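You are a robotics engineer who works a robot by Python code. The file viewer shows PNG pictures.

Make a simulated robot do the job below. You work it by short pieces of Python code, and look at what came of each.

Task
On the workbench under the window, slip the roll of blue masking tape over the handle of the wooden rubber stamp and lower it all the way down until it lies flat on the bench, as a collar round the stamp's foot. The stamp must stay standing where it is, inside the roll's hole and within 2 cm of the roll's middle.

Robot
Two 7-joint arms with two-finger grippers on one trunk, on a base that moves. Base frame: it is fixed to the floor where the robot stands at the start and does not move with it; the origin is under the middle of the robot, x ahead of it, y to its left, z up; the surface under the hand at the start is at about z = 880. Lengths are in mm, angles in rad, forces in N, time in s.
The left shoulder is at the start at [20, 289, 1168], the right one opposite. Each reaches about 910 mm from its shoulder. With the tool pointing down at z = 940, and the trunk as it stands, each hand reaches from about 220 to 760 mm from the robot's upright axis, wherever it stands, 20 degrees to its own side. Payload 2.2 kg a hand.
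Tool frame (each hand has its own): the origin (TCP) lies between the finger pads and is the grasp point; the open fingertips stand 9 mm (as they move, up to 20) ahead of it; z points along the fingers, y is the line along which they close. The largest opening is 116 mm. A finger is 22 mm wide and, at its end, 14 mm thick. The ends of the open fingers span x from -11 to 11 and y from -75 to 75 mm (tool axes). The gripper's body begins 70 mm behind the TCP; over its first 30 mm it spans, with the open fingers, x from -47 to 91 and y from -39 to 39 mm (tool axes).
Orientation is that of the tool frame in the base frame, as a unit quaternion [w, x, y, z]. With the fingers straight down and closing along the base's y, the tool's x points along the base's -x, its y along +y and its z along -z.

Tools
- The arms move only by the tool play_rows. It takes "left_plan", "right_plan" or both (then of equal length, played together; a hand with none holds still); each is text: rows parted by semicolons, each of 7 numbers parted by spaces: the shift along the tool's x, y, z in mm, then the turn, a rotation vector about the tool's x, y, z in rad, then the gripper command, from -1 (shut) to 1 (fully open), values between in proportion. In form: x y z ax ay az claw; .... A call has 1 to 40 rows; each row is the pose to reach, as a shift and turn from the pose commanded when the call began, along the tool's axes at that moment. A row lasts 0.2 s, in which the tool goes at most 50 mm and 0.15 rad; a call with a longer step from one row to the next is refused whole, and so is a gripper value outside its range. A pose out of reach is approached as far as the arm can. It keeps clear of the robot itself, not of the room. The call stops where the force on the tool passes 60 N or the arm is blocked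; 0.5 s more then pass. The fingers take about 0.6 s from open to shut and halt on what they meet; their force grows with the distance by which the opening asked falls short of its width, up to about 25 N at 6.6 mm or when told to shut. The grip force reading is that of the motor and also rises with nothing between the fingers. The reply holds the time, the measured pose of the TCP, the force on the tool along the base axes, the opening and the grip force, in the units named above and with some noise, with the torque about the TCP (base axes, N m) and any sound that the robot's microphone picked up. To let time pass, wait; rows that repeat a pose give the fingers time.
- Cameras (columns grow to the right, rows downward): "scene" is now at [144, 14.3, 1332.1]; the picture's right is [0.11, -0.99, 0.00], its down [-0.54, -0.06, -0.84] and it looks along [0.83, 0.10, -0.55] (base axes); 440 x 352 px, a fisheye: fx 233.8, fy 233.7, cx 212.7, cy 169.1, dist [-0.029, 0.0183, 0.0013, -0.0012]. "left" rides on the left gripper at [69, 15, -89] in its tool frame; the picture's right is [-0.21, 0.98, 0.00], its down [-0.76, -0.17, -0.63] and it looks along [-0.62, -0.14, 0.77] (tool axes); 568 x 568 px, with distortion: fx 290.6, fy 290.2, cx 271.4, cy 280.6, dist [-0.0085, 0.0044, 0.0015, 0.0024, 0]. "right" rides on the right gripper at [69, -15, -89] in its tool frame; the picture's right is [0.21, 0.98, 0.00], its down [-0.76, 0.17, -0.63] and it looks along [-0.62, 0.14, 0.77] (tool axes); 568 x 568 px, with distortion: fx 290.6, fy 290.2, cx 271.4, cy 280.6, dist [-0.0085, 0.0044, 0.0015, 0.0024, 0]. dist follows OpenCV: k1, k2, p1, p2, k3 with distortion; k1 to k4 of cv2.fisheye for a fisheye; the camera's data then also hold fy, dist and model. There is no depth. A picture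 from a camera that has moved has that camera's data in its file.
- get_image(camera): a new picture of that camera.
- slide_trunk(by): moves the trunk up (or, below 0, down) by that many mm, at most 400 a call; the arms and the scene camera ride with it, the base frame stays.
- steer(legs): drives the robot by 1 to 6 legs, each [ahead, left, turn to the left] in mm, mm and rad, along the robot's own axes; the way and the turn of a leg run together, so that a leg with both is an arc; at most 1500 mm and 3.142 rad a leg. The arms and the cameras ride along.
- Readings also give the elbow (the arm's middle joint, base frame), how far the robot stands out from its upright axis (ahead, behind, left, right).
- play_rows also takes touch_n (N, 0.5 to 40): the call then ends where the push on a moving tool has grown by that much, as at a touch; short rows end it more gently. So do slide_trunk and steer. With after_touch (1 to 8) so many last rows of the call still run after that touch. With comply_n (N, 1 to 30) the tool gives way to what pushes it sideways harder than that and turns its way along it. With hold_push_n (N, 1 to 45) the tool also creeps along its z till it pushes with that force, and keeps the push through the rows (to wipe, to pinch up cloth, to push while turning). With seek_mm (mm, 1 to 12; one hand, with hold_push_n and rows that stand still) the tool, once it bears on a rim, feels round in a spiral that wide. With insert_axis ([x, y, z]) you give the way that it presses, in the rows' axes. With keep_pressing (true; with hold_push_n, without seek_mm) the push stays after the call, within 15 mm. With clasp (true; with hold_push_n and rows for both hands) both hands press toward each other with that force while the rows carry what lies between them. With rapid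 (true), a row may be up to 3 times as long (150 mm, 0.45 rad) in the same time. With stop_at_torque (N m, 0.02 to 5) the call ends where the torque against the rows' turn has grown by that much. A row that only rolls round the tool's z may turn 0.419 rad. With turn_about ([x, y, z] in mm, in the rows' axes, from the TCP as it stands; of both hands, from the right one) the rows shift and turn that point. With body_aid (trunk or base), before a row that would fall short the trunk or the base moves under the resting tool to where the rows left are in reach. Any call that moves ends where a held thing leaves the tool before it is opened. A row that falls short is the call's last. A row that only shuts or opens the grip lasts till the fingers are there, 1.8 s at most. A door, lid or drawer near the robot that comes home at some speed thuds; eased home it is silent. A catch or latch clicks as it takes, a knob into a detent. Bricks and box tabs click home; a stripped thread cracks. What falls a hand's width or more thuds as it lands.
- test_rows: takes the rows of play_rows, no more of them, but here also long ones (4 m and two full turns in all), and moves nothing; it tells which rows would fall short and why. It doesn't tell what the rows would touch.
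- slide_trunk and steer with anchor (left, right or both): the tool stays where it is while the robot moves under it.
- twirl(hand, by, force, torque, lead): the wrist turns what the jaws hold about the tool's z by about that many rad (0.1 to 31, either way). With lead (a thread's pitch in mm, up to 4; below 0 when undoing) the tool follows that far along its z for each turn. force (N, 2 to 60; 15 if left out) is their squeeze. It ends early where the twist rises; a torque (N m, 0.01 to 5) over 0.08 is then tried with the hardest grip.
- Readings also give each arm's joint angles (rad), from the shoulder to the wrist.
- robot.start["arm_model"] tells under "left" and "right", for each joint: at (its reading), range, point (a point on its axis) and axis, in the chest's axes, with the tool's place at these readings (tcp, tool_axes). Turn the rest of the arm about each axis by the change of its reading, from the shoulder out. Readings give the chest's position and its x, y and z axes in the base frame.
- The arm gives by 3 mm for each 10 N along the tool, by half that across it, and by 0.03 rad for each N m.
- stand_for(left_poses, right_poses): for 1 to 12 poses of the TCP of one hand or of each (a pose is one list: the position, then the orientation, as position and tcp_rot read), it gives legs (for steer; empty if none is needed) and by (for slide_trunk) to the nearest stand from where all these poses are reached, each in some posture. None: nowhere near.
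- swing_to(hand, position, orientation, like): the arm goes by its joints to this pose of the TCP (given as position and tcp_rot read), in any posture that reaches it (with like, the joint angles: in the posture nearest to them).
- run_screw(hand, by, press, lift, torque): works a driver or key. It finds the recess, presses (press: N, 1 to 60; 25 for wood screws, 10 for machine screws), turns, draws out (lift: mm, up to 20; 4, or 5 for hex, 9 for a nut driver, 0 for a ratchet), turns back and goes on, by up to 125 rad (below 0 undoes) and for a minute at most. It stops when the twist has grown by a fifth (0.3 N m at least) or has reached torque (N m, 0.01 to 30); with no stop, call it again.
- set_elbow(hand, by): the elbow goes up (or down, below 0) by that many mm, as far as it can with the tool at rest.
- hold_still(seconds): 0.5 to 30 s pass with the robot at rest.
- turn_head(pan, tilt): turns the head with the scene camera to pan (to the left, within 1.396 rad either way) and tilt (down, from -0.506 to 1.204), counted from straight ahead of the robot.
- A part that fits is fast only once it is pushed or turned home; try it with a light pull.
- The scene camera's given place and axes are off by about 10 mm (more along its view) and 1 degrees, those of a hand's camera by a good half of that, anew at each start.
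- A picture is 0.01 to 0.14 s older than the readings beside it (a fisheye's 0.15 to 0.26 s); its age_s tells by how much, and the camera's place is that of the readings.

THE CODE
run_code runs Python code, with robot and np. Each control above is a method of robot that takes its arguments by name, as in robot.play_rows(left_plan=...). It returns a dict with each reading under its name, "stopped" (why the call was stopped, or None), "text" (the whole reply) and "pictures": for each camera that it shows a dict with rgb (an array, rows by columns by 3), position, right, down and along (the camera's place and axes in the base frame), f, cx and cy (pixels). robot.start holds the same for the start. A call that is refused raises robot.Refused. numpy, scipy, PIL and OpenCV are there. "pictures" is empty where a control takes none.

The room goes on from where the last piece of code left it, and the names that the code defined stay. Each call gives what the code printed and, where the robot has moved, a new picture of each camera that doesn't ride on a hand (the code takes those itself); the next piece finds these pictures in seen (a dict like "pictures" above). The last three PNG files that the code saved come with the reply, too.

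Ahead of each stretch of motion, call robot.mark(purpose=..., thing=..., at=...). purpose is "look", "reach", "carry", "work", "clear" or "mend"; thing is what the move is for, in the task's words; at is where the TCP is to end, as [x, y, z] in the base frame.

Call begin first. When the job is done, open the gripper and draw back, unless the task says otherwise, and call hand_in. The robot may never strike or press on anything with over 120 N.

Request:
begin()

```text
The code runs in /workdir/runs/start0.
time_s: 0.0
left_position: [493.1, 441.9, 1184.8]
left_tcp_rot: [-0.001, 0.001, 1.0, 0.0]
left_ft_force: [-0.4, 0.6, 0.2]
left_ft_torque: [0.0, 0.01, -0.01]
left_finger_gap: 114.5
left_finger_force: 0.2
left_joint angles: [2.686, -0.066, -0.508, 1.555, 0.288, -1.218, -0.541]
left_elbow: [203.7, 277.8, 1482.6]
right_position: [400.3, -13.9, 1132.7]
right_tcp_rot: [-0.001, 0.0, 1.0, 0.0]
right_ft_force: [0.2, 0.2, -0.4]
right_ft_torque: [0.01, 0.01, 0.0]
right_finger_gap: 114.3
right_finger_force: 0.0
right_joint angles: [2.859, -0.258, 0.553, 1.752, 0.072, -1.012, 0.564]
right_elbow: [143.3, -180.3, 1494.7]
trunk travel left (down, up): [-311.0, 179.0]
robot x, y, heading: [-1.7, -0.2, 0.003]
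stands out: [547.0, 275.0, 518.0, 356.0]
chest position: [4.2, 2.9, 1166.8]
chest axes: [[1.0, 0.0, -0.0034], [0.0, 1.0, -0.002], [0.0034, 0.002, 1.0]]
head pan, tilt: [0.115, 0.572]
at 0 s; pictures: scene
```

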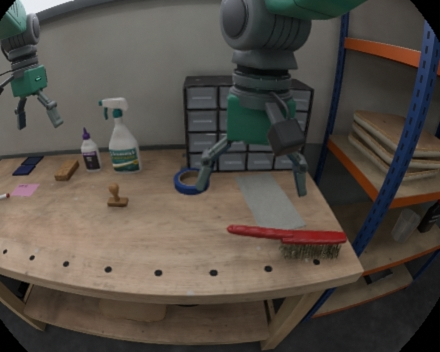

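```python
from PIL import Image
import cv2
print(robot.start.keys())
print(robot.start['text'])
P={}
for c in ['scene','left','right']:
    r=robot.get_image(camera=c)
    p=r['pictures'][c]
    P[c]=p
    print(c,{k:v for k,v in p.items() if k!='rgb'})
    im=Image.fromarray(p['rgb'])
    s=3 if c=='scene' else 2
    im.resize((im.width*s,im.height*s),Image.LANCZOS).save(f'{c}0.png')
print(robot.start['arm_model'])
```

```text
dict_keys(['stopped', 'text', 'time_s', 'left_position', 'left_tcp_rot', 'left_ft_force', 'left_ft_torque', 'left_finger_gap', 'left_finger_force', 'left_joint angles', 'left_elbow', 'right_position', 'right_tcp_rot', 'right_ft_force', 'right_ft_torque', 'right_finger_gap', 'right_finger_force', 'right_joint angles', 'right_elbow', 'trunk travel left (down, up)', 'robot x, y, heading', 'stands out', 'chest position', 'chest axes', 'head pan, tilt', 'pictures', 'arm_model'])
time_s: 0.0
left_position: [493.1, 441.9, 1184.8]
left_tcp_rot: [-0.001, 0.001, 1.0, 0.0]
left_ft_force: [-0.4, 0.6, 0.2]
left_ft_torque: [0.0, 0.01, -0.01]
left_finger_gap: 114.5
left_finger_force: 0.2
left_joint angles: [2.686, -0.066, -0.508, 1.555, 0.288, -1.218, -0.541]
left_elbow: [203.7, 277.8, 1482.6]
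right_position: [400.3, -13.9, 1132.7]
right_tcp_rot: [-0.001, 0.0, 1.0, 0.0]
right_ft_force: [0.2, 0.2, -0.4]
right_ft_torque: [0.01, 0.01, 0.0]
right_finger_gap: 114.3
right_finger_force: 0.0
right_joint angles: [2.859, -0.258, 0.553, 1.752, 0.072, -1.012, 0.564]
right_elbow: [143.3, -180.3, 1494.7]
trunk travel left (down, up): [-311.0, 179.0]
robot x, y, heading: [-1.7, -0.2, 0.003]
stands out: [547.0, 275.0, 518.0, 356.0]
chest position: [4.2, 2.9, 1166.8]
chest axes: [[1.0, 0.0, -0.0034], [0.0, 1.0, -0.002], [0.0034, 0.002, 1.0]]
head pan, tilt: [0.115, 0.572]
scene {'position': array([ 144. ,   14.3, 1332.1]), 'right': array([ 0.1145, -0.9934,  0.0016]), 'down': array([-0.5414, -0.0638, -0.8383]), 'along': array([ 0.8329,  0.0952, -0.5452]), 'f': 233.8, 'cx': 212.7, 'cy': 169.1, 'fy': 233.7, 'dist': array([-0.029 ,  0.0183,  0.0013, -0.0012]), 'model': 'fisheye', 'age_s': 0.173}
left {'position': array([ 423.1,  458.2, 1273.4]), 'right': array([ 0.2151,  0.9766, -0.    ]), 'down': array([ 0.7572, -0.1668,  0.6316]), 'along': array([ 0.6167, -0.1359, -0.7753]), 'f': 290.6, 'cx': 271.4, 'cy': 280.6, 'fy': 290.2, 'dist': array([-0.0085,  0.0044,  0.0015,  0.0024,  0.    ]), 'model': 'radial', 'age_s': 0.038}
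right {'position': array([ 332.5,  -28. , 1223. ]), 'right': array([-0.2161,  0.9764, -0.0011]), 'down': array([0.7575, 0.1684, 0.6308]), 'along': array([ 0.616 ,  0.1355, -0.776 ]), 'f': 290.6, 'cx': 271.4, 'cy': 280.6, 'fy': 290.2, 'dist': array([-0.0085,  0.0044,  0.0015,  0.0024,  0.    ]), 'model': 'radial', 'age_s': 0.021}
{'left': {'at': [2.68589, -0.06702, -0.50754, 1.55596, 0.2878, -1.21894, -0.54123], 'range': [[-1.15192, 2.96706], [-0.40143, 2.56563], [-2.56563, 2.56563], [0.03491, 2.51327], [-2.86234, 2.86234], [-2.00713, 2.00713], [-3.00197, 3.00197]], 'point': [[16.0, 213.3, 1.5], [16.0, 286.3, 1.7], [63.6, 278.8, 99.6], [199.8, 276.5, 317.3], [299.8, 326.2, 309.1], [484.1, 436.9, 231.8], [484.4, 437.1, 176.8]], 'axis': [[0.0, -1.0, -0.002], [-0.8994, -0.0009, 0.4371], [-0.4361, 0.0687, -0.8973], [-0.4116, 0.8715, 0.2667], [-0.8066, -0.4846, 0.3384], [0.5151, -0.8571, 0.0004], [-0.0059, -0.003, 1.0]], 'slides': [False, False, False, False, False, False, False], 'tcp': [485.3, 437.5, 24.2], 'tool_axes': [[-1.0, 0.0001, -0.0059], [0.0001, 1.0, 0.003], [0.0059, 0.003, -1.0]]}, 'right': {'at': [2.85815, -0.25813, 0.55379, 1.75249, 0.07173, -1.01159, 0.56461], 'range': [[-1.15192, 2.96706], [-0.40143, 2.56563], [-2.56563, 2.56563], [0.03491, 2.51327], [-2.86234, 2.86234], [-2.00713, 2.00713], [-3.00197, 3.00197]], 'point': [[16.0, -217.9, 0.7], [16.0, -290.9, 0.5], [45.2, -263.2, 102.0], [137.6, -182.7, 327.6], [227.6, -123.1, 297.7], [391.9, -19.1, 177.7], [392.2, -19.0, 122.7]], 'axis': [[0.0, -1.0, -0.002], [0.9611, 0.0006, -0.2763], [0.2672, 0.2534, 0.9297], [-0.5655, 0.8224, -0.0617], [0.7192, 0.4551, -0.525], [0.5351, -0.8448, 0.0006], [0.0058, 0.0029, -1.0]], 'slides': [False, False, False, False, False, False, False], 'tcp': [393.1, -18.5, -29.9], 'tool_axes':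 [[-1.0, 0.0, -0.0058], [0.0, 1.0, 0.0029], [0.0058, 0.0029, -1.0]]}}
at 0 s; pictures: scene0.png, left0.png, right0.png
```

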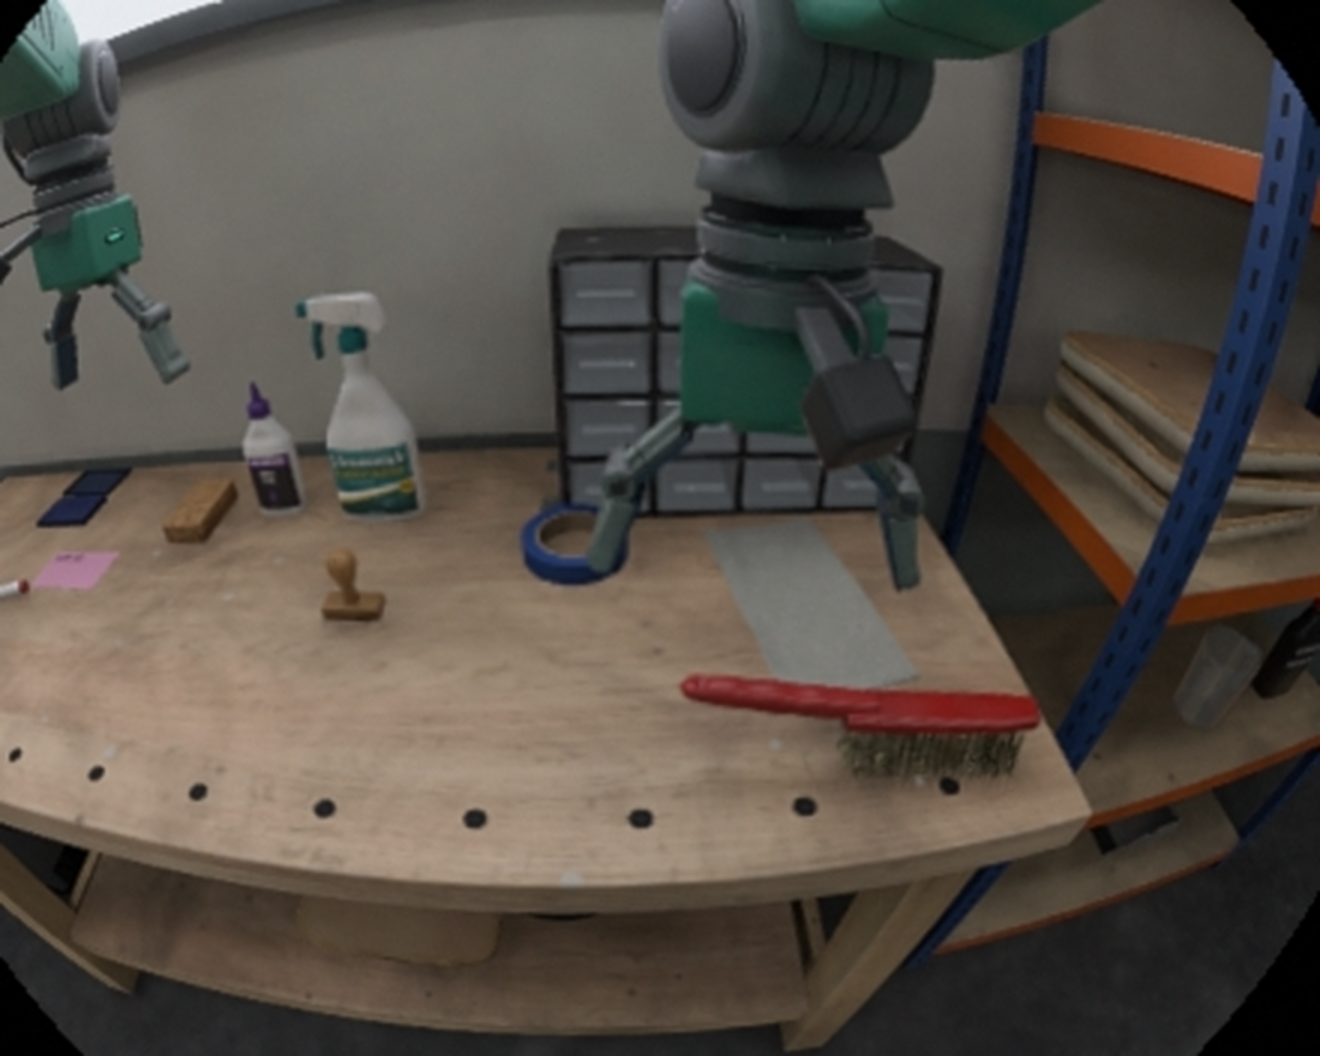

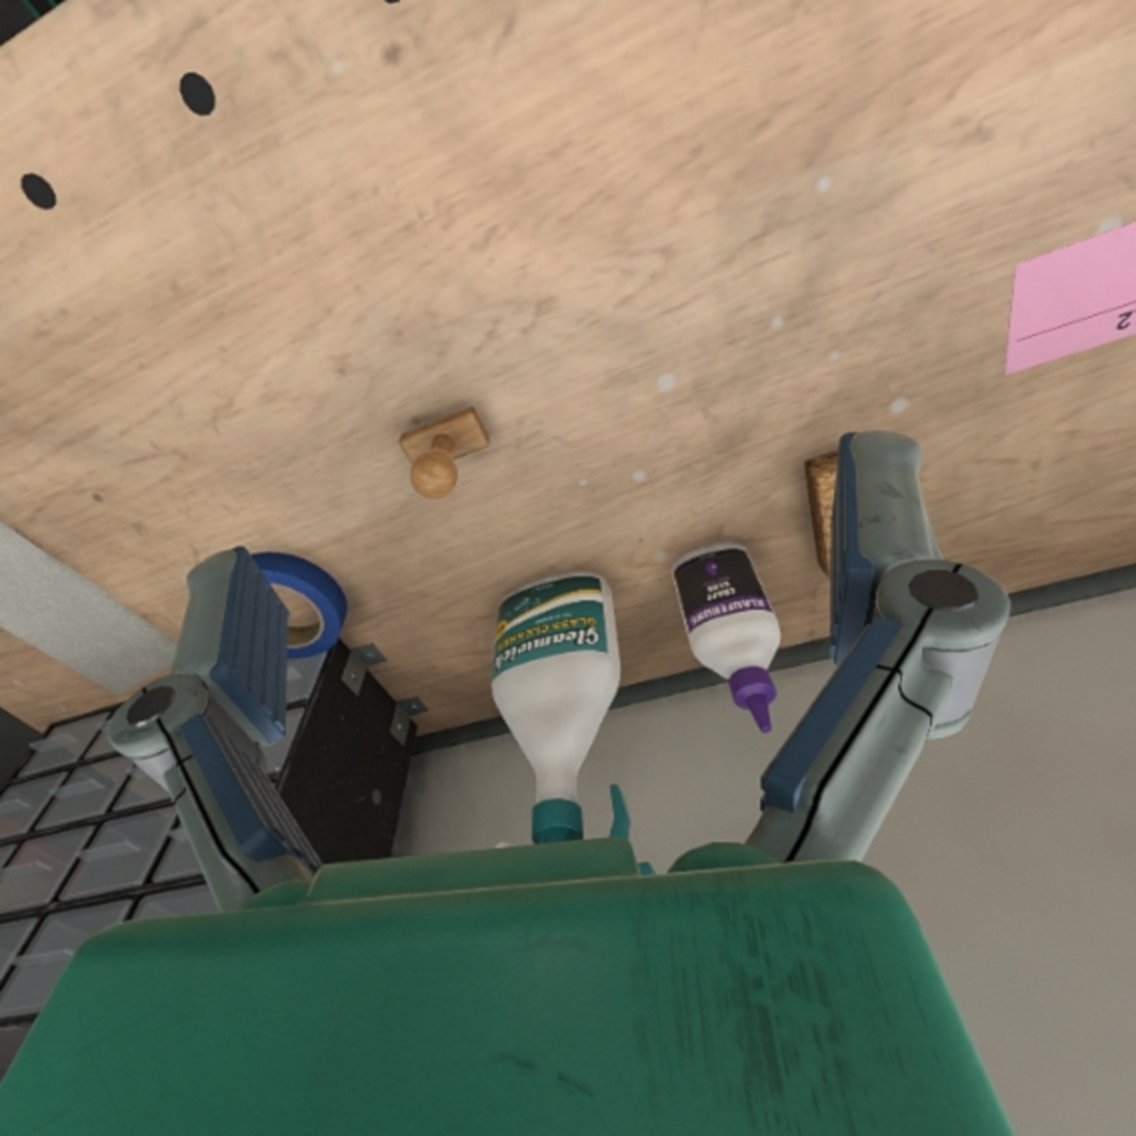

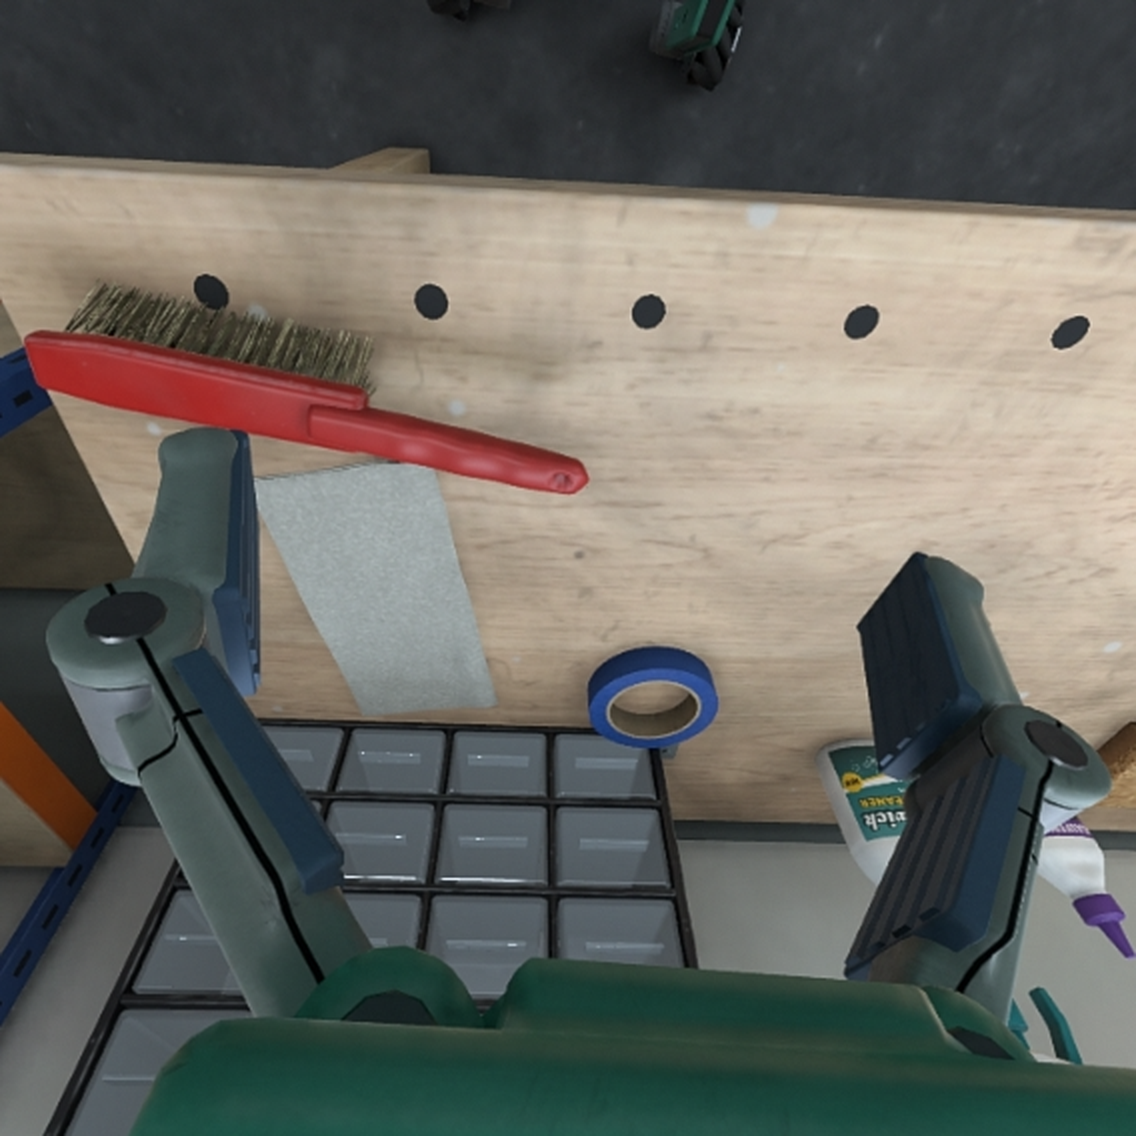

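```python
def Kof(p): return np.array([[p['f'],0,p['cx']],[0,p['fy'],p['cy']],[0,0,1.]])
def Rof(p):
    R=np.stack([p['right'],p['down'],p['along']],1).astype(float)
    u,s,vt=np.linalg.svd(R); return u@vt
def ray(p,uv):
    uv=np.array(uv,float).reshape(-1,1,2)
    if p['model']=='fisheye': n=cv2.fisheye.undistortPoints(uv,Kof(p),np.array(p['dist'],float))
    else: n=cv2.undistortPoints(uv,Kof(p),np.array(p['dist'],float))
    n=n.reshape(-1,2); d=np.c_[n,np.ones(len(n))]@Rof(p).T
    return d/np.linalg.norm(d,axis=1,keepdims=True)
def onz(p,uv,z):
    d=ray(p,uv); t=(z-p['position'][2])/d[:,2]
    return p['position']+d*t[:,None]
def proj(p,X):
    X=np.array(X,float).reshape(-1,3); c=(X-p['position'])@Rof(p)
    if p['model']=='fisheye': u,_=cv2.fisheye.projectPoints(c.reshape(-1,1,3),np.zeros(3),np.zeros(3),Kof(p),np.array(p['dist'],float))
    else: u,_=cv2.projectPoints(c,np.zeros(3),np.zeros(3),Kof(p),np.array(p['dist'],float))
    return u.reshape(-1,2)
def tri(obs):
    A=np.zeros((3,3));b=np.zeros(3)
    for p,uv in obs:
        d=ray(p,uv)[0];M=np.eye(3)-np.outer(d,d);A+=M;b+=M@p['position']
    X=np.linalg.solve(A,b)
    return X,[float(np.linalg.norm(np.cross(X-p['position'],ray(p,uv)[0]))) for p,uv in obs]
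from PIL import ImageDraw
def crop(p,box,s,name,pts=None,grid=10):
    im=Image.fromarray(p['rgb']).crop(box); im=im.resize((im.width*s,im.height*s),Image.BICUBIC)
    d=ImageDraw.Draw(im)
    if grid:
        for x in range((box[0]//grid+1)*grid,box[2],grid):
            X=(x-box[0]+.5)*s; d.line([(X,0),(X,8)],fill=(255,255,0)); d.text((X+2,8),str(x),fill=(255,255,0))
        for y in range((box[1]//grid+1)*grid,box[3],grid):
            Y=(y-box[1]+.5)*s; d.line([(0,Y),(8,Y)],fill=(255,255,0)); d.text((10,Y-5),str(y),fill=(255,255,0))
    if pts is not None:
        for u,v in pts:
            X=(u-box[0]+.5)*s;Y=(v-box[1]+.5)*s; d.ellipse([X-1,Y-1,X+1,Y+1],fill=(255,0,0))
    im.save(name)
crop(P['right'],(280,310,372,390),11,'a.png')
crop(P['left'],(185,190,260,262),13,'b.png')
crop(P['scene'],(95,155,225,220),9,'c.png')
print(onz(P['right'],[(326.5,353)],904), onz(P['scene'],[(191,178)],904))
print(tri([(P['left'],(216.5,236.5)),(P['scene'],(113.3,187.5))]))
```

```text
[[726.1097111  158.62685095 904.        ]] [[738.31287061 151.66762811 904.        ]]
(array([594.30673585, 348.50711662, 952.43383707]), [1.5151846574046703, 1.515184657404787])
at 0 s; pictures: a.png, b.png, c.png
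```

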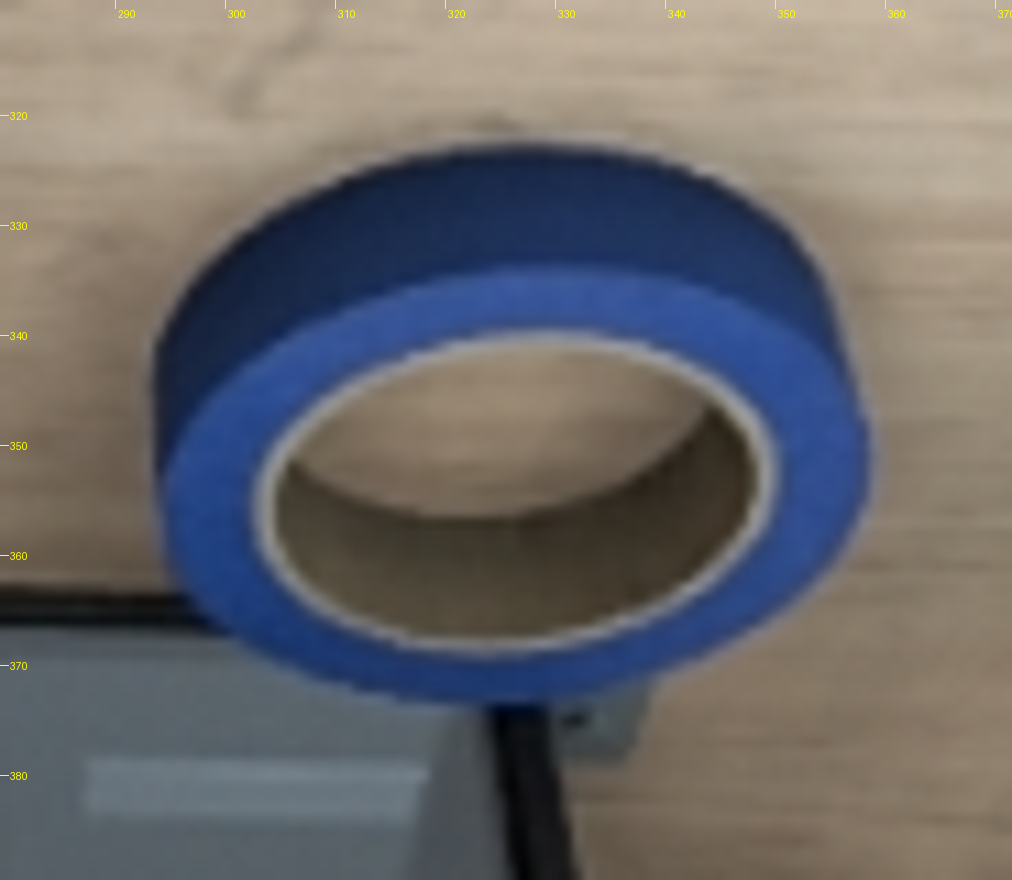

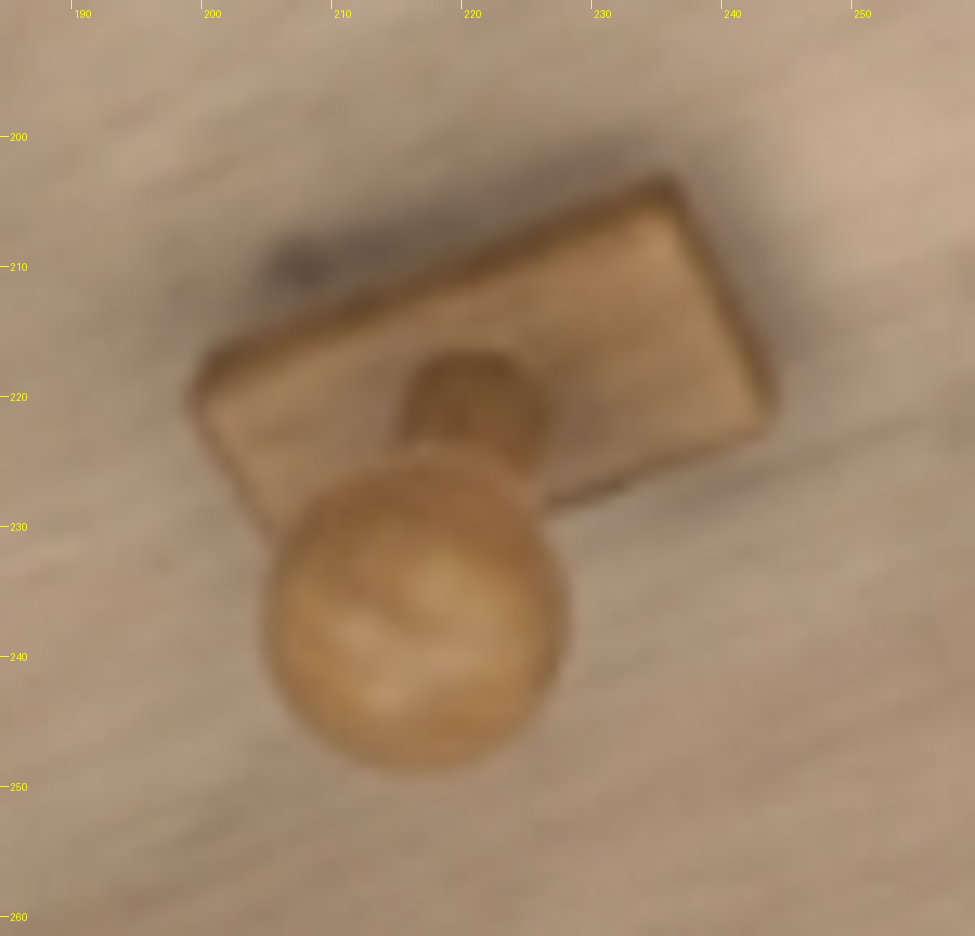

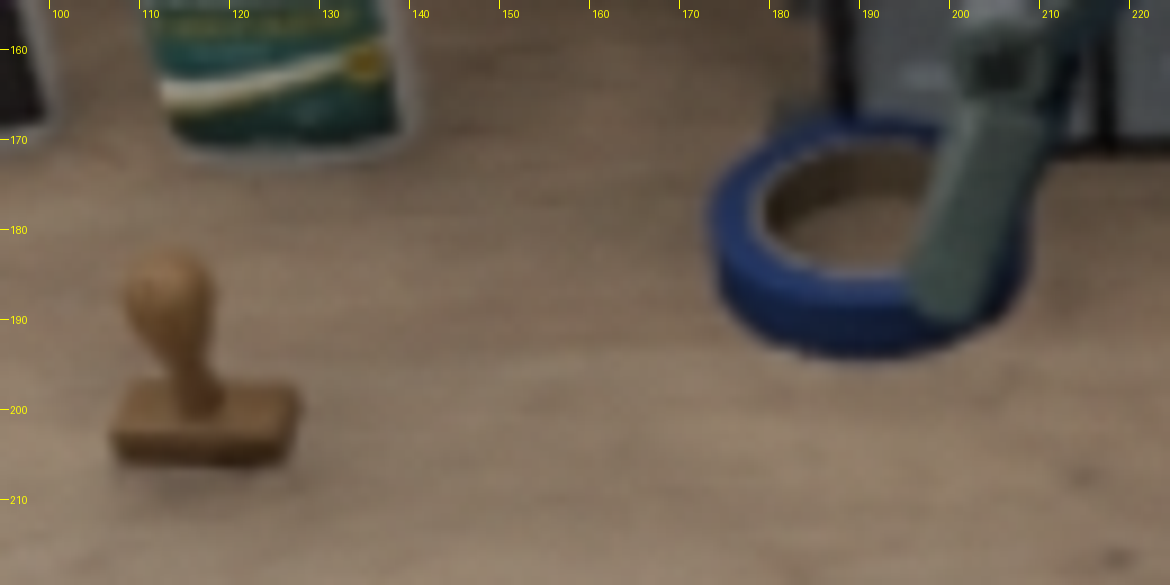

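```python
from scipy.optimize import least_squares
def blob(p,uv,r=9):
    g=p['rgb'].astype(float).mean(2); u,v=int(round(uv[0])),int(round(uv[1]))
    x0,x1,y0,y1=max(u-r,0),u+r+1,max(v-r,0),v+r+1
    w=g[y0:y1,x0:x1]; hi=np.percentile(w,85); lo=w.min()
    m=np.clip(((hi-w)/(hi-lo)-.3)/.4,0,1); yy,xx=np.mgrid[y0:y0+w.shape[0],x0:x0+w.shape[1]]
    return np.array([(xx*m).sum()/m.sum(),(yy*m).sum()/m.sum()])
hs=[blob(P['scene'],(u/3,v/3),6) for u,v in [(805,806),(641,818),(475,818),(324,808),(198,792),(96,773),(15,754)]]
hr=[blob(P['right'],(u/2,v/2),13) for u,v in [(431,301),(649,311),(861,321),(1070,332)]]
hl=[blob(P['left'],(u/2,v/2),14) for u,v in [(38,191),(197,93)]]
print(onz(P['scene'],hs,880).round(1));print(onz(P['right'],hr,880).round(1));print(onz(P['left'],hl,880).round(1))
for i in range(4): print(tri([(P['scene'],hs[i]),(P['right'],hr[i])]))
def c2(box,s,pts): return np.array([(box[0]+x/s-.5,box[1]+y/s-.5) for x,y in pts])
b=(280,310)
top=c2(b,11,[(160,510),(200,420),(300,335),(420,283),(560,265),(700,285),(800,340),(860,410),(872,470),(830,570),(720,655),(600,695),(470,705),(330,680),(220,625)])
bot=c2(b,11,[(165,330),(230,255),(330,190),(440,152),(540,143),(650,158),(750,200),(815,265)])
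inn=c2(b,11,[(275,510),(310,440),(400,378),(540,345),(660,365),(735,415),(757,470),(720,550),(620,615),(490,638),(380,620),(300,570)])
def circ(X):
    f=lambda q:np.hypot(X[:,0]-q[0],X[:,1]-q[1])-q[2]
    r=least_squares(f,[X[:,0].mean(),X[:,1].mean(),40]); return r.x.round(1),np.std(r.fun).round(2)
print('bot',circ(onz(P['right'],bot,880)))
for z in (900,904,908): print(z,circ(onz(P['right'],top,z)),circ(onz(P['right'],inn,z)))
b=(185,190)
sc=c2(b,13,[(190,400),(672,205),(778,425)])
for z in (893,898):
    X=onz(P['left'],sc,z);print(X.round(1),np.linalg.norm(X[1]-X[0]),np.linalg.norm(X[2]-X[1]),(X[0]+X[2])/2)
print('cabinet',onz(P['right'],[(260/2,718/2),(580/2,727/2),(668/2,752/2)],880))
print('cab top',onz(P['scene'],[(553/3,257/3),(940/3,270/3)],1150))
print('bottles',onz(P['left'],[(505/2,595/2),(605/2,575/2),(680/2,555/2),(740/2,545/2)],880))
```

```text
[[439.5 -78.1 880. ]
 [419.4  44.3 880. ]
 [399.7 166.2 880. ]
 [380.2 287.5 880. ]
 [360.5 409.2 880. ]
 [341.  530.6 880. ]
 [321.  652.4 880. ]]
[[435.  -70.3 880. ]
 [414.   50.  880. ]
 [393.2 169.9 880. ]
 [372.3 289.6 880. ]]
[[402.3 163.1 880. ]
 [383.2 278.5 880. ]]
(array([429.51335867, -71.55429096, 896.16706569]), [3.323605419520511, 3.3236054195204727])
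(array([408.97429087,  44.44423523, 898.43134912]), [1.4933668583636823, 1.4933668583636077])
(array([390.33488507, 160.54026013, 896.43398752]), [0.1392174047966943, 0.13921740479654646])
(array([371.27808143, 277.11337278, 895.10878957]), [1.2426305120434136, 1.2426305120435124])
bot (array([729.8, 159.8,  56.3]), np.float64(0.57))
900 (array([737.1, 162.9,  58. ]), np.float64(0.7)) (array([736.2, 162.6,  38.8]), np.float64(0.43))
904 (array([732.1, 160.6,  57.3]), np.float64(0.69)) (array([731.2, 160.2,  38.3]), np.float64(0.42))
908 (array([727.1, 158.2,  56.6]), np.float64(0.68)) (array([726.2, 157.9,  37.9]), np.float64(0.42))
[[593.  313.6 893. ]
 [582.4 372.7 893. ]
 [610.2 376.7 893. ]] 60.06979693739202 28.07793857107481 [601.59751968 345.12480339 893.        ]
[[590.8 315.5 898. ]
 [580.3 373.8 898. ]
 [607.8 377.8 898. ]] 59.28023598921385 27.708880493116464 [599.25133777 346.61107043 898.        ]
cabinet [[ 858.21082209 -196.20548869  880.        ]
 [ 803.48782055  113.45449515  880.        ]
 [ 825.5851208   213.38057122  880.        ]]
cab top [[ 954.15455088  209.5189708  1150.        ]
 [1027.03168726 -276.9995143  1150.        ]]
bottles [[767.65848796 346.79997744 880.        ]
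 [763.42069738 439.88183408 880.        ]
 [754.73679036 506.57380029 880.        ]
 [754.65857685 557.25137994 880.        ]]
at 0 s; pictures: none, as the robot has not moved
```

```python
from scipy.spatial.transform import Rotation as Ro, Slerp
def q2R(q): return Ro.from_quat([q[1],q[2],q[3],q[0]]).as_matrix()
def R2q(R): x,y,z,w=Ro.from_matrix(R).as_quat(); return [w,x,y,z]
Rdown=np.diag([-1.,1,-1])
def Rtool(yaw,tilt): return Ro.from_euler('z',yaw,degrees=True).as_matrix()@Ro.from_euler('y',-tilt,degrees=True).as_matrix()@Rdown
cmd={'p':np.array(robot.start['left_position'],float),'R':q2R(robot.start['left_tcp_rot'])}
def rows(poses):
    out=[]
    for p,R,g in poses:
        d=cmd['R'].T@(np.array(p)-cmd['p']); rv=Ro.from_matrix(cmd['R'].T@R).as_rotvec()
        out.append(' '.join(f'{v:.2f}' for v in d)+' '+' '.join(f'{v:.4f}' for v in rv)+f' {g:.3f}')
    return '; '.join(out)
Rg=Rtool(8,25); print(Rg)
G=np.array([725,158,903.]); S=np.array([598,347,903.])
t=robot.test_rows(left_plan=rows([(G-90*Rg[:,2],Rg,1),(G,Rg,1),(G+[-30,0,110],Rg,1),(S+[0,0,110],Rg,1),(S,Rg,1),(S+[-20,0,140],Rg,1)]))
print(t['text'])
crop(P['left'],(45,260,165,390),8,'a.png')
crop(P['left'],(395,205,515,345),8,'b.png')
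for i in range(3):
    r=robot.get_image(camera='left'); print({k:v for k,v in r.items() if k not in('pictures','text')}, r['pictures']['left']['position'])
```

```text
[[-0.89748766 -0.1391731   0.41850537]
 [-0.12613367  0.99026807  0.05881709]
 [-0.42261826  0.         -0.90630779]]
every row is in reach
{'stopped': None, 'taken': ''} [ 423.1  458.2 1273.4]
{'stopped': None, 'taken': ''} [ 423.1  458.2 1273.4]
{'stopped': None, 'taken': ''} [ 423.1  458.2 1273.4]
at 0 s; pictures: scene, a.png, b.png
```

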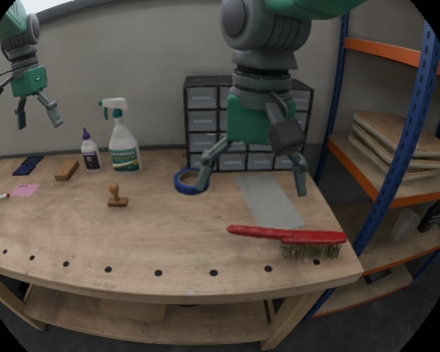

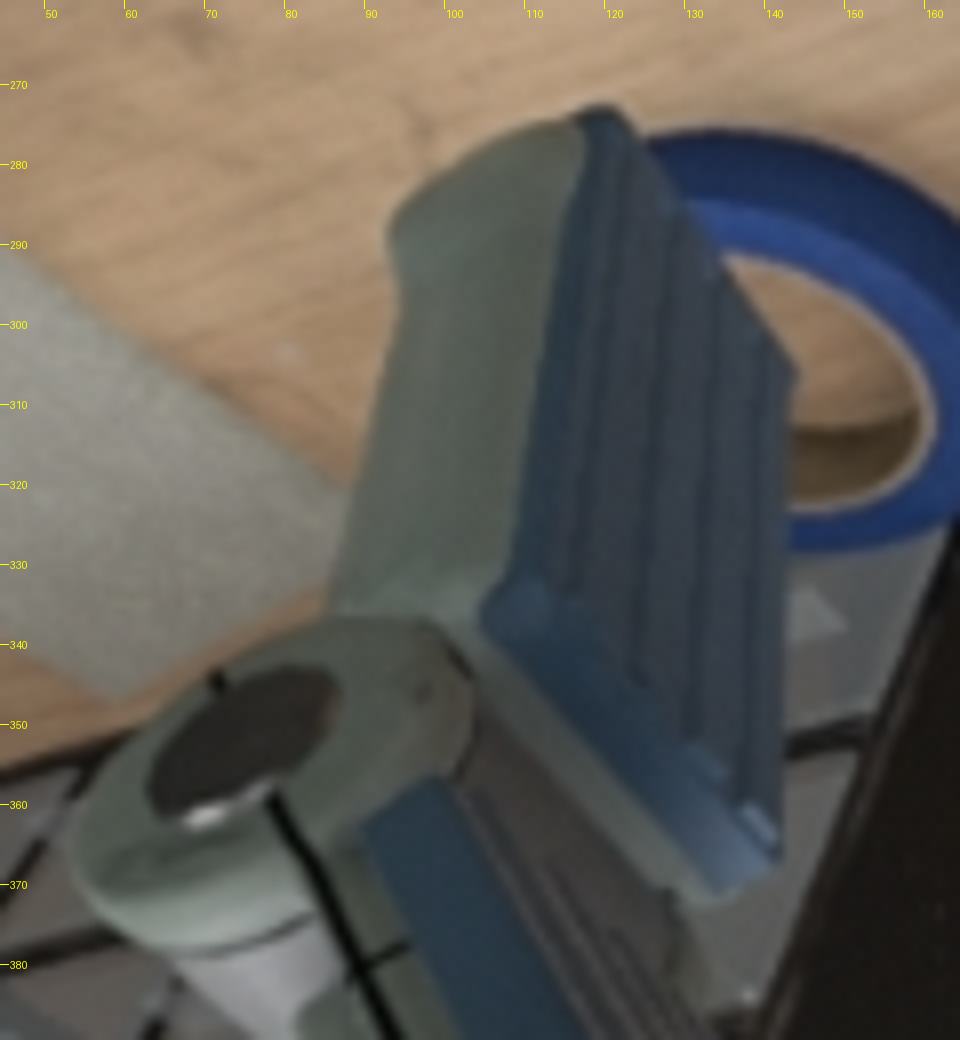

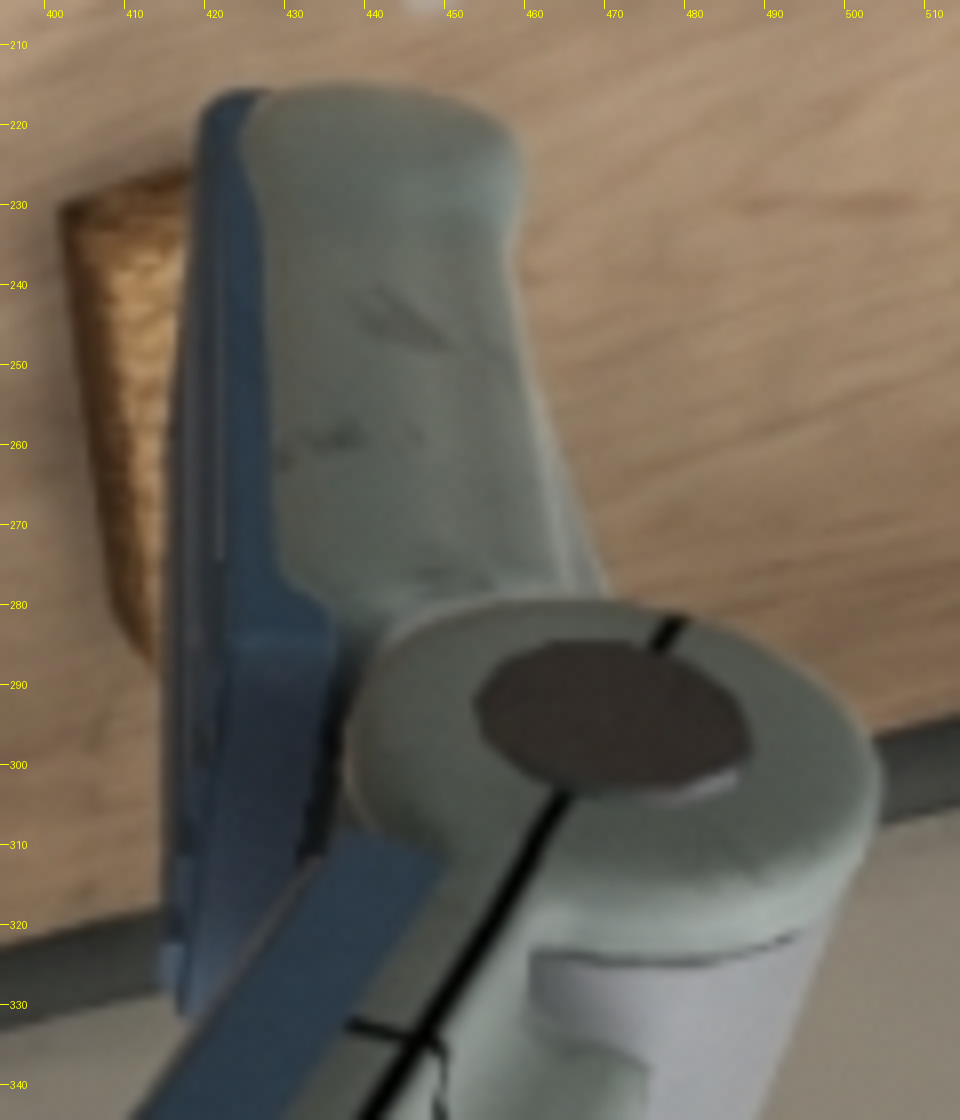

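```python
from scipy.interpolate import CubicSpline
def path(pts,R1,n,g0,g1=None):
    g1=g0 if g1 is None else g1
    pts=np.array([cmd['p']]+[np.array(p,float) for p in pts])
    # Bezier through control points, eased along its length
    tt=np.linspace(0,1,400); from math import comb
    k=len(pts)-1; C=sum(comb(k,i)*(tt**i*(1-tt)**(k-i))[:,None]*pts[i] for i in range(k+1))
    L=np.r_[0,np.cumsum(np.linalg.norm(np.diff(C,axis=0),axis=1))]; L/=max(L[-1],1e-9)
    sl=Slerp([0,1],Ro.from_matrix([cmd['R'],R1])); out=[]
    for i in range(1,n+1):
        s=.5-.5*np.cos(np.pi*i/n); s=min(1,.8*s+.2*i/n)
        out.append((np.array([np.interp(s,L,C[:,j]) for j in range(3)]),sl(s).as_matrix(),g0+(g1-g0)*s))
    return out
def play(poses,**kw):
    r=robot.play_rows(left_plan=rows(poses),**kw)
    if r['stopped'] is None: cmd['p'],cmd['R']=np.array(poses[-1][0],float),poses[-1][1]
    else: cmd['p'],cmd['R']=np.array(r['left_position'],float),q2R(r['left_tcp_rot'])
    print('stopped',r['stopped'],'cmd',cmd['p'].round(1))
    print('\n'.join(l for l in r['text'].split('\n') if not l.startswith('right')))
    return r
V=[dict(p=P['left'],pos=np.array(robot.start['left_position']),R=q2R(robot.start['left_tcp_rot']))]
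def snap(r,name='l.png'):
    p=robot.get_image(camera='left')['pictures']['left']
    V.append(dict(p=p,pos=np.array(r['left_position']),R=q2R(r['left_tcp_rot'])))
    Image.fromarray(p['rgb']).resize((1136,1136),Image.LANCZOS).save(name); return p
pre=G-100*Rg[:,2]
robot.mark(purpose='reach',thing='roll of blue masking tape',at=G.tolist())
r=play(path([[580,300,1095]],Rtool(4,12),8,1))
p=snap(r)
```

```text
stopped None cmd [ 580.  300. 1095.]
time_s: 2.9
left_position: [580.4, 297.1, 1096.1]
left_tcp_rot: [0.105, -0.035, 0.994, 0.003]
left_ft_force: [0.8, 0.0, 0.0]
left_ft_torque: [0.0, 0.01, 0.01]
left_finger_gap: 114.5
left_finger_force: 0.1
left_joint angles: [2.566, -0.237, -0.267, 1.614, 0.468, -0.829, -0.284]
left_elbow: [239.9, 211.4, 1449.3]
left joints allow a turn about the tool's z of: [3.665, -0.349]
trunk travel left (down, up): [-311.0, 179.0]
robot x, y, heading: [-1.7, -0.2, 0.003]
stands out: [610.0, 275.0, 374.0, 357.0]
chest position: [4.9, 2.0, 1165.7]
chest axes: [[1.0, 0.0, -0.0035], [0.0, 1.0, -0.0012], [0.0035, 0.0012, 1.0]]
head pan, tilt: [0.115, 0.572]
at 3 s; pictures: scene, l.png
```

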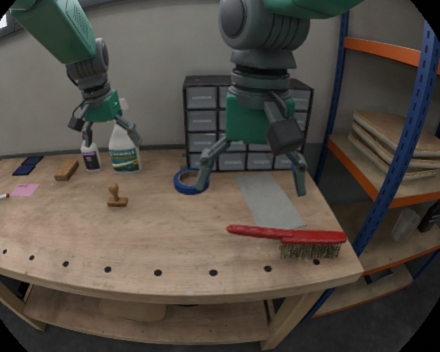

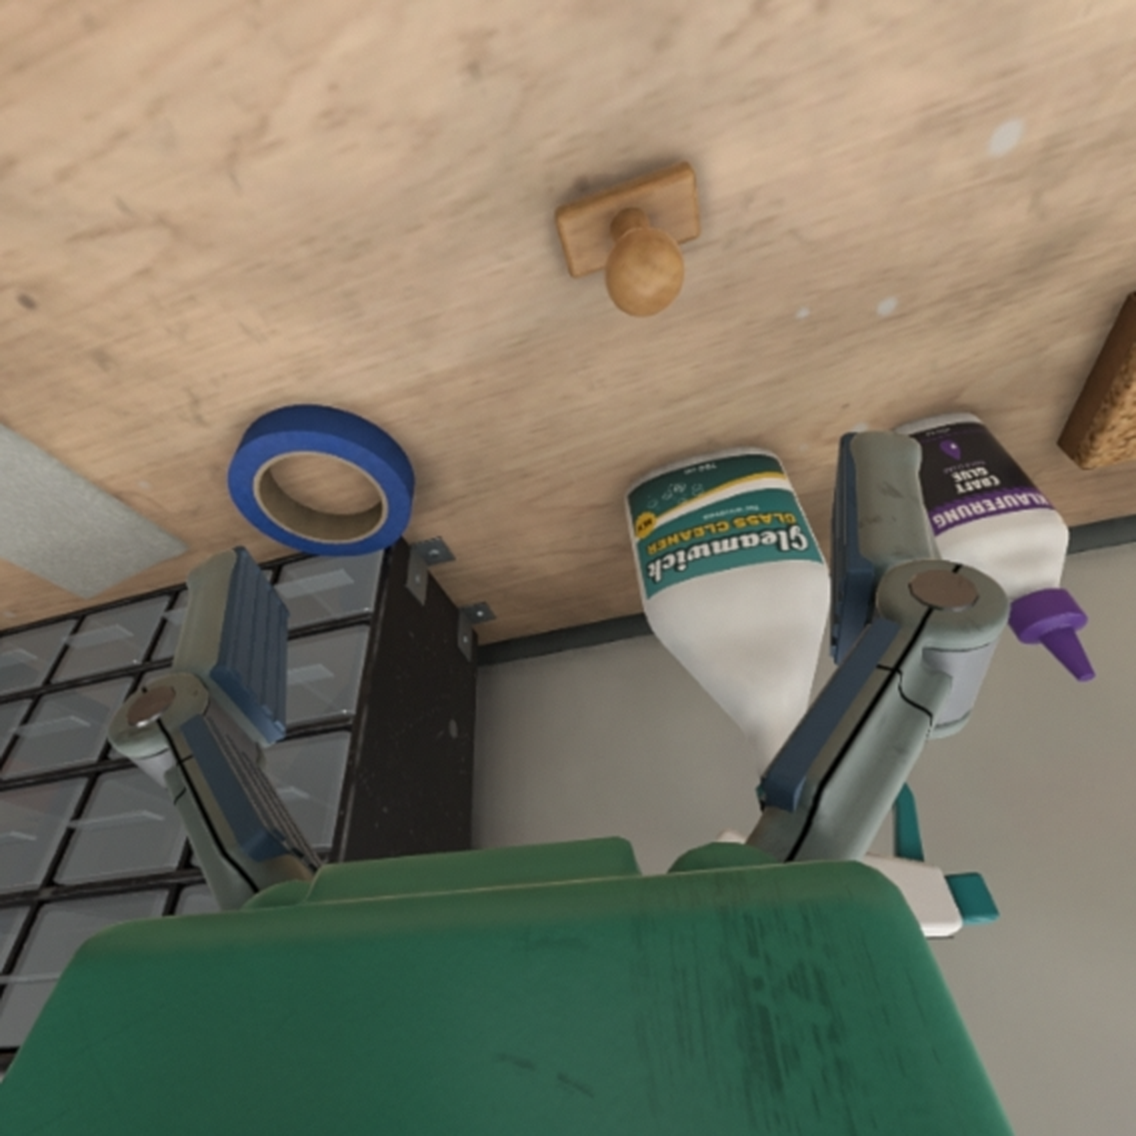

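```python
def camc(v,q):
    # q: rotvec (tool axes, 3), shift (tool axes, 3)
    p=dict(v['p']); R=v['R']; dR=R@Ro.from_rotvec(q[:3]).as_matrix()@R.T
    M=dR@Rof(p); p['right'],p['down'],p['along']=M.T
    p['position']=v['p']['position']+R@np.array(q[3:6]); return p
def ortho(p,z,x0=380,x1=860,y0=-50,y1=650,res=1.):
    xs=np.arange(x0,x1,res);ys=np.arange(y0,y1,res);X,Y=np.meshgrid(xs,ys,indexing='ij')
    W=np.c_[X.ravel(),Y.ravel(),np.full(X.size,z)]
    c=(W-p['position'])@Rof(p); n=c[:,:2]/np.maximum(c[:,2:],1e-3); k1,k2,p1,p2,k3=p['dist']
    x,y=n.T; r2=x*x+y*y; f=1+k1*r2+k2*r2*r2
    u=p['f']*(x*f+2*p1*x*y+p2*(r2+2*x*x))+p['cx']; v=p['fy']*(y*f+p1*(r2+2*y*y)+2*p2*x*y)+p['cy']
    u[r2>3]=-9
    return cv2.remap(p['rgb'],np.clip(u,-9,999).reshape(X.shape).astype('f4'),np.clip(v,-9,999).reshape(X.shape).astype('f4'),cv2.INTER_CUBIC)
def woodmask(o):
    f=o.astype(float); m=(f[...,0]>105)&(f[...,0]>f[...,1])&(f[...,1]>f[...,2])&(f[...,2]/np.maximum(f[...,0],1)>.6)
    return m
def match(a,b,z,h=14,sr=10,thr=.6):
    oa,ob=ortho(a,z),ortho(b,z); ma,mb=woodmask(oa),woodmask(ob)
    def hp(o):
        g=np.log(o.astype('f4').mean(2)+5); return cv2.GaussianBlur(g,(0,0),1.0)-cv2.GaussianBlur(g,(0,0),4)
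    ga,gb=hp(oa),hp(ob); out=[]
    for i in range(h+sr+6,oa.shape[0]-h-sr-6,14):
        for j in range(h+sr+6,oa.shape[1]-h-sr-6,14):
            e=h+6
            if ma[i-e:i+e+1,j-e:j+e+1].mean()<.995 or mb[i-e:i+e+1,j-e:j+e+1].mean()<.995: continue
            c=cv2.matchTemplate(gb[i-h-sr:i+h+sr+1,j-h-sr:j+h+sr+1],ga[i-h:i+h+1,j-h:j+h+1],cv2.TM_CCOEFF_NORMED)
            k,l=np.unravel_index(c.argmax(),c.shape)
            if c.max()<thr or k in(0,2*sr) or l in(0,2*sr): continue
            dk=.5*(c[k-1,l]-c[k+1,l])/(c[k-1,l]-2*c[k,l]+c[k+1,l]); dl=.5*(c[k,l-1]-c[k,l+1])/(c[k,l-1]-2*c[k,l]+c[k,l+1])
            out.append([380+i,-50+j,380+i+k-sr+dk,-50+j+l-sr+dl])
    out=np.array(out).reshape(-1,4)
    if len(out)==0: return np.zeros((0,2)),np.zeros((0,2))
    return proj(a,np.c_[out[:,:2],np.full(len(out),z)]),proj(b,np.c_[out[:,2:],np.full(len(out),z)])
def campose(i,x):
    p=camc(V[i],x[:6]); e=x[7+6*i:13+6*i]
    dR=Ro.from_rotvec(e[:3]).as_matrix(); M=dR@Rof(p); p['right'],p['down'],p['along']=M.T
    p['position']=V[i]['pos']+dR@(p['position']-V[i]['pos'])+e[3:]; return p
def bundle(M,x0,extra=None):
    n=len(V)
    def f(x):
        C=[campose(i,x) for i in range(n)]; res=[]
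        for (i,j),(ua,ub) in M.items():
            if len(ua): 
                d=(onz(C[i],ua,x[6])-onz(C[j],ub,x[6]))[:,:2].ravel()/.5
                res.append(np.sign(d)*np.sqrt(2*np.log1p(d*d/2)))
        res+= [x[:3]/.01,x[3:6]/4,[(x[6]-880)/20],(x[7:7+6*n].reshape(-1,6)/[.0015,.0015,.0015,.4,.4,.4]).ravel()]
        if extra: res.append(extra(x,C))
        return np.concatenate(res)
    s=least_squares(f,x0,x_scale='jac'); cov=np.linalg.inv(s.jac.T@s.jac)
    print('x',s.x[:7].round(4),'sd',np.sqrt(np.diag(cov))[:7].round(4),'rms',np.sqrt(np.mean(s.fun**2)).round(2))
    return s.x
x=np.r_[np.zeros(6),885,np.zeros(12)]
for it in range(2):
    M={(0,1):match(campose(0,x),campose(1,x),x[6])}; print(len(M[0,1][0]))
    x=bundle(M,x)
print(x[7:].round(4))
Image.fromarray(np.vstack([ortho(campose(i,x),x[6]) for i in range(2)])).save('c.png')
crop(V[1]['p'],(105,192,220,288),9,'a.png')
crop(V[1]['p'],(268,70,360,165),10,'b.png')
```

```text
365
x [ 3.200000e-03  7.000000e-04 -5.200000e-03  4.357200e+00  2.022700e+00
 -6.551100e+00  8.779843e+02] sd [1.6000e-03 1.9000e-03 4.4000e-03 3.2422e+00 3.9392e+00 3.2964e+00
 4.2157e+00] rms 0.47
418
x [ 3.700000e-03  5.400000e-03 -7.100000e-03  4.214000e+00  2.222400e+00
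 -7.160400e+00  8.778961e+02] sd [1.5000e-03 1.7000e-03 4.4000e-03 3.2062e+00 3.9389e+00 3.2958e+00
 4.2031e+00] rms 0.31
[-1.700e-03 -2.000e-04  0.000e+00  3.175e-01 -1.152e-01  2.770e-01
  1.600e-03  5.000e-04  4.000e-04 -3.175e-01  1.152e-01 -2.762e-01]
at 3 s; pictures: c.png, a.png, b.png
```

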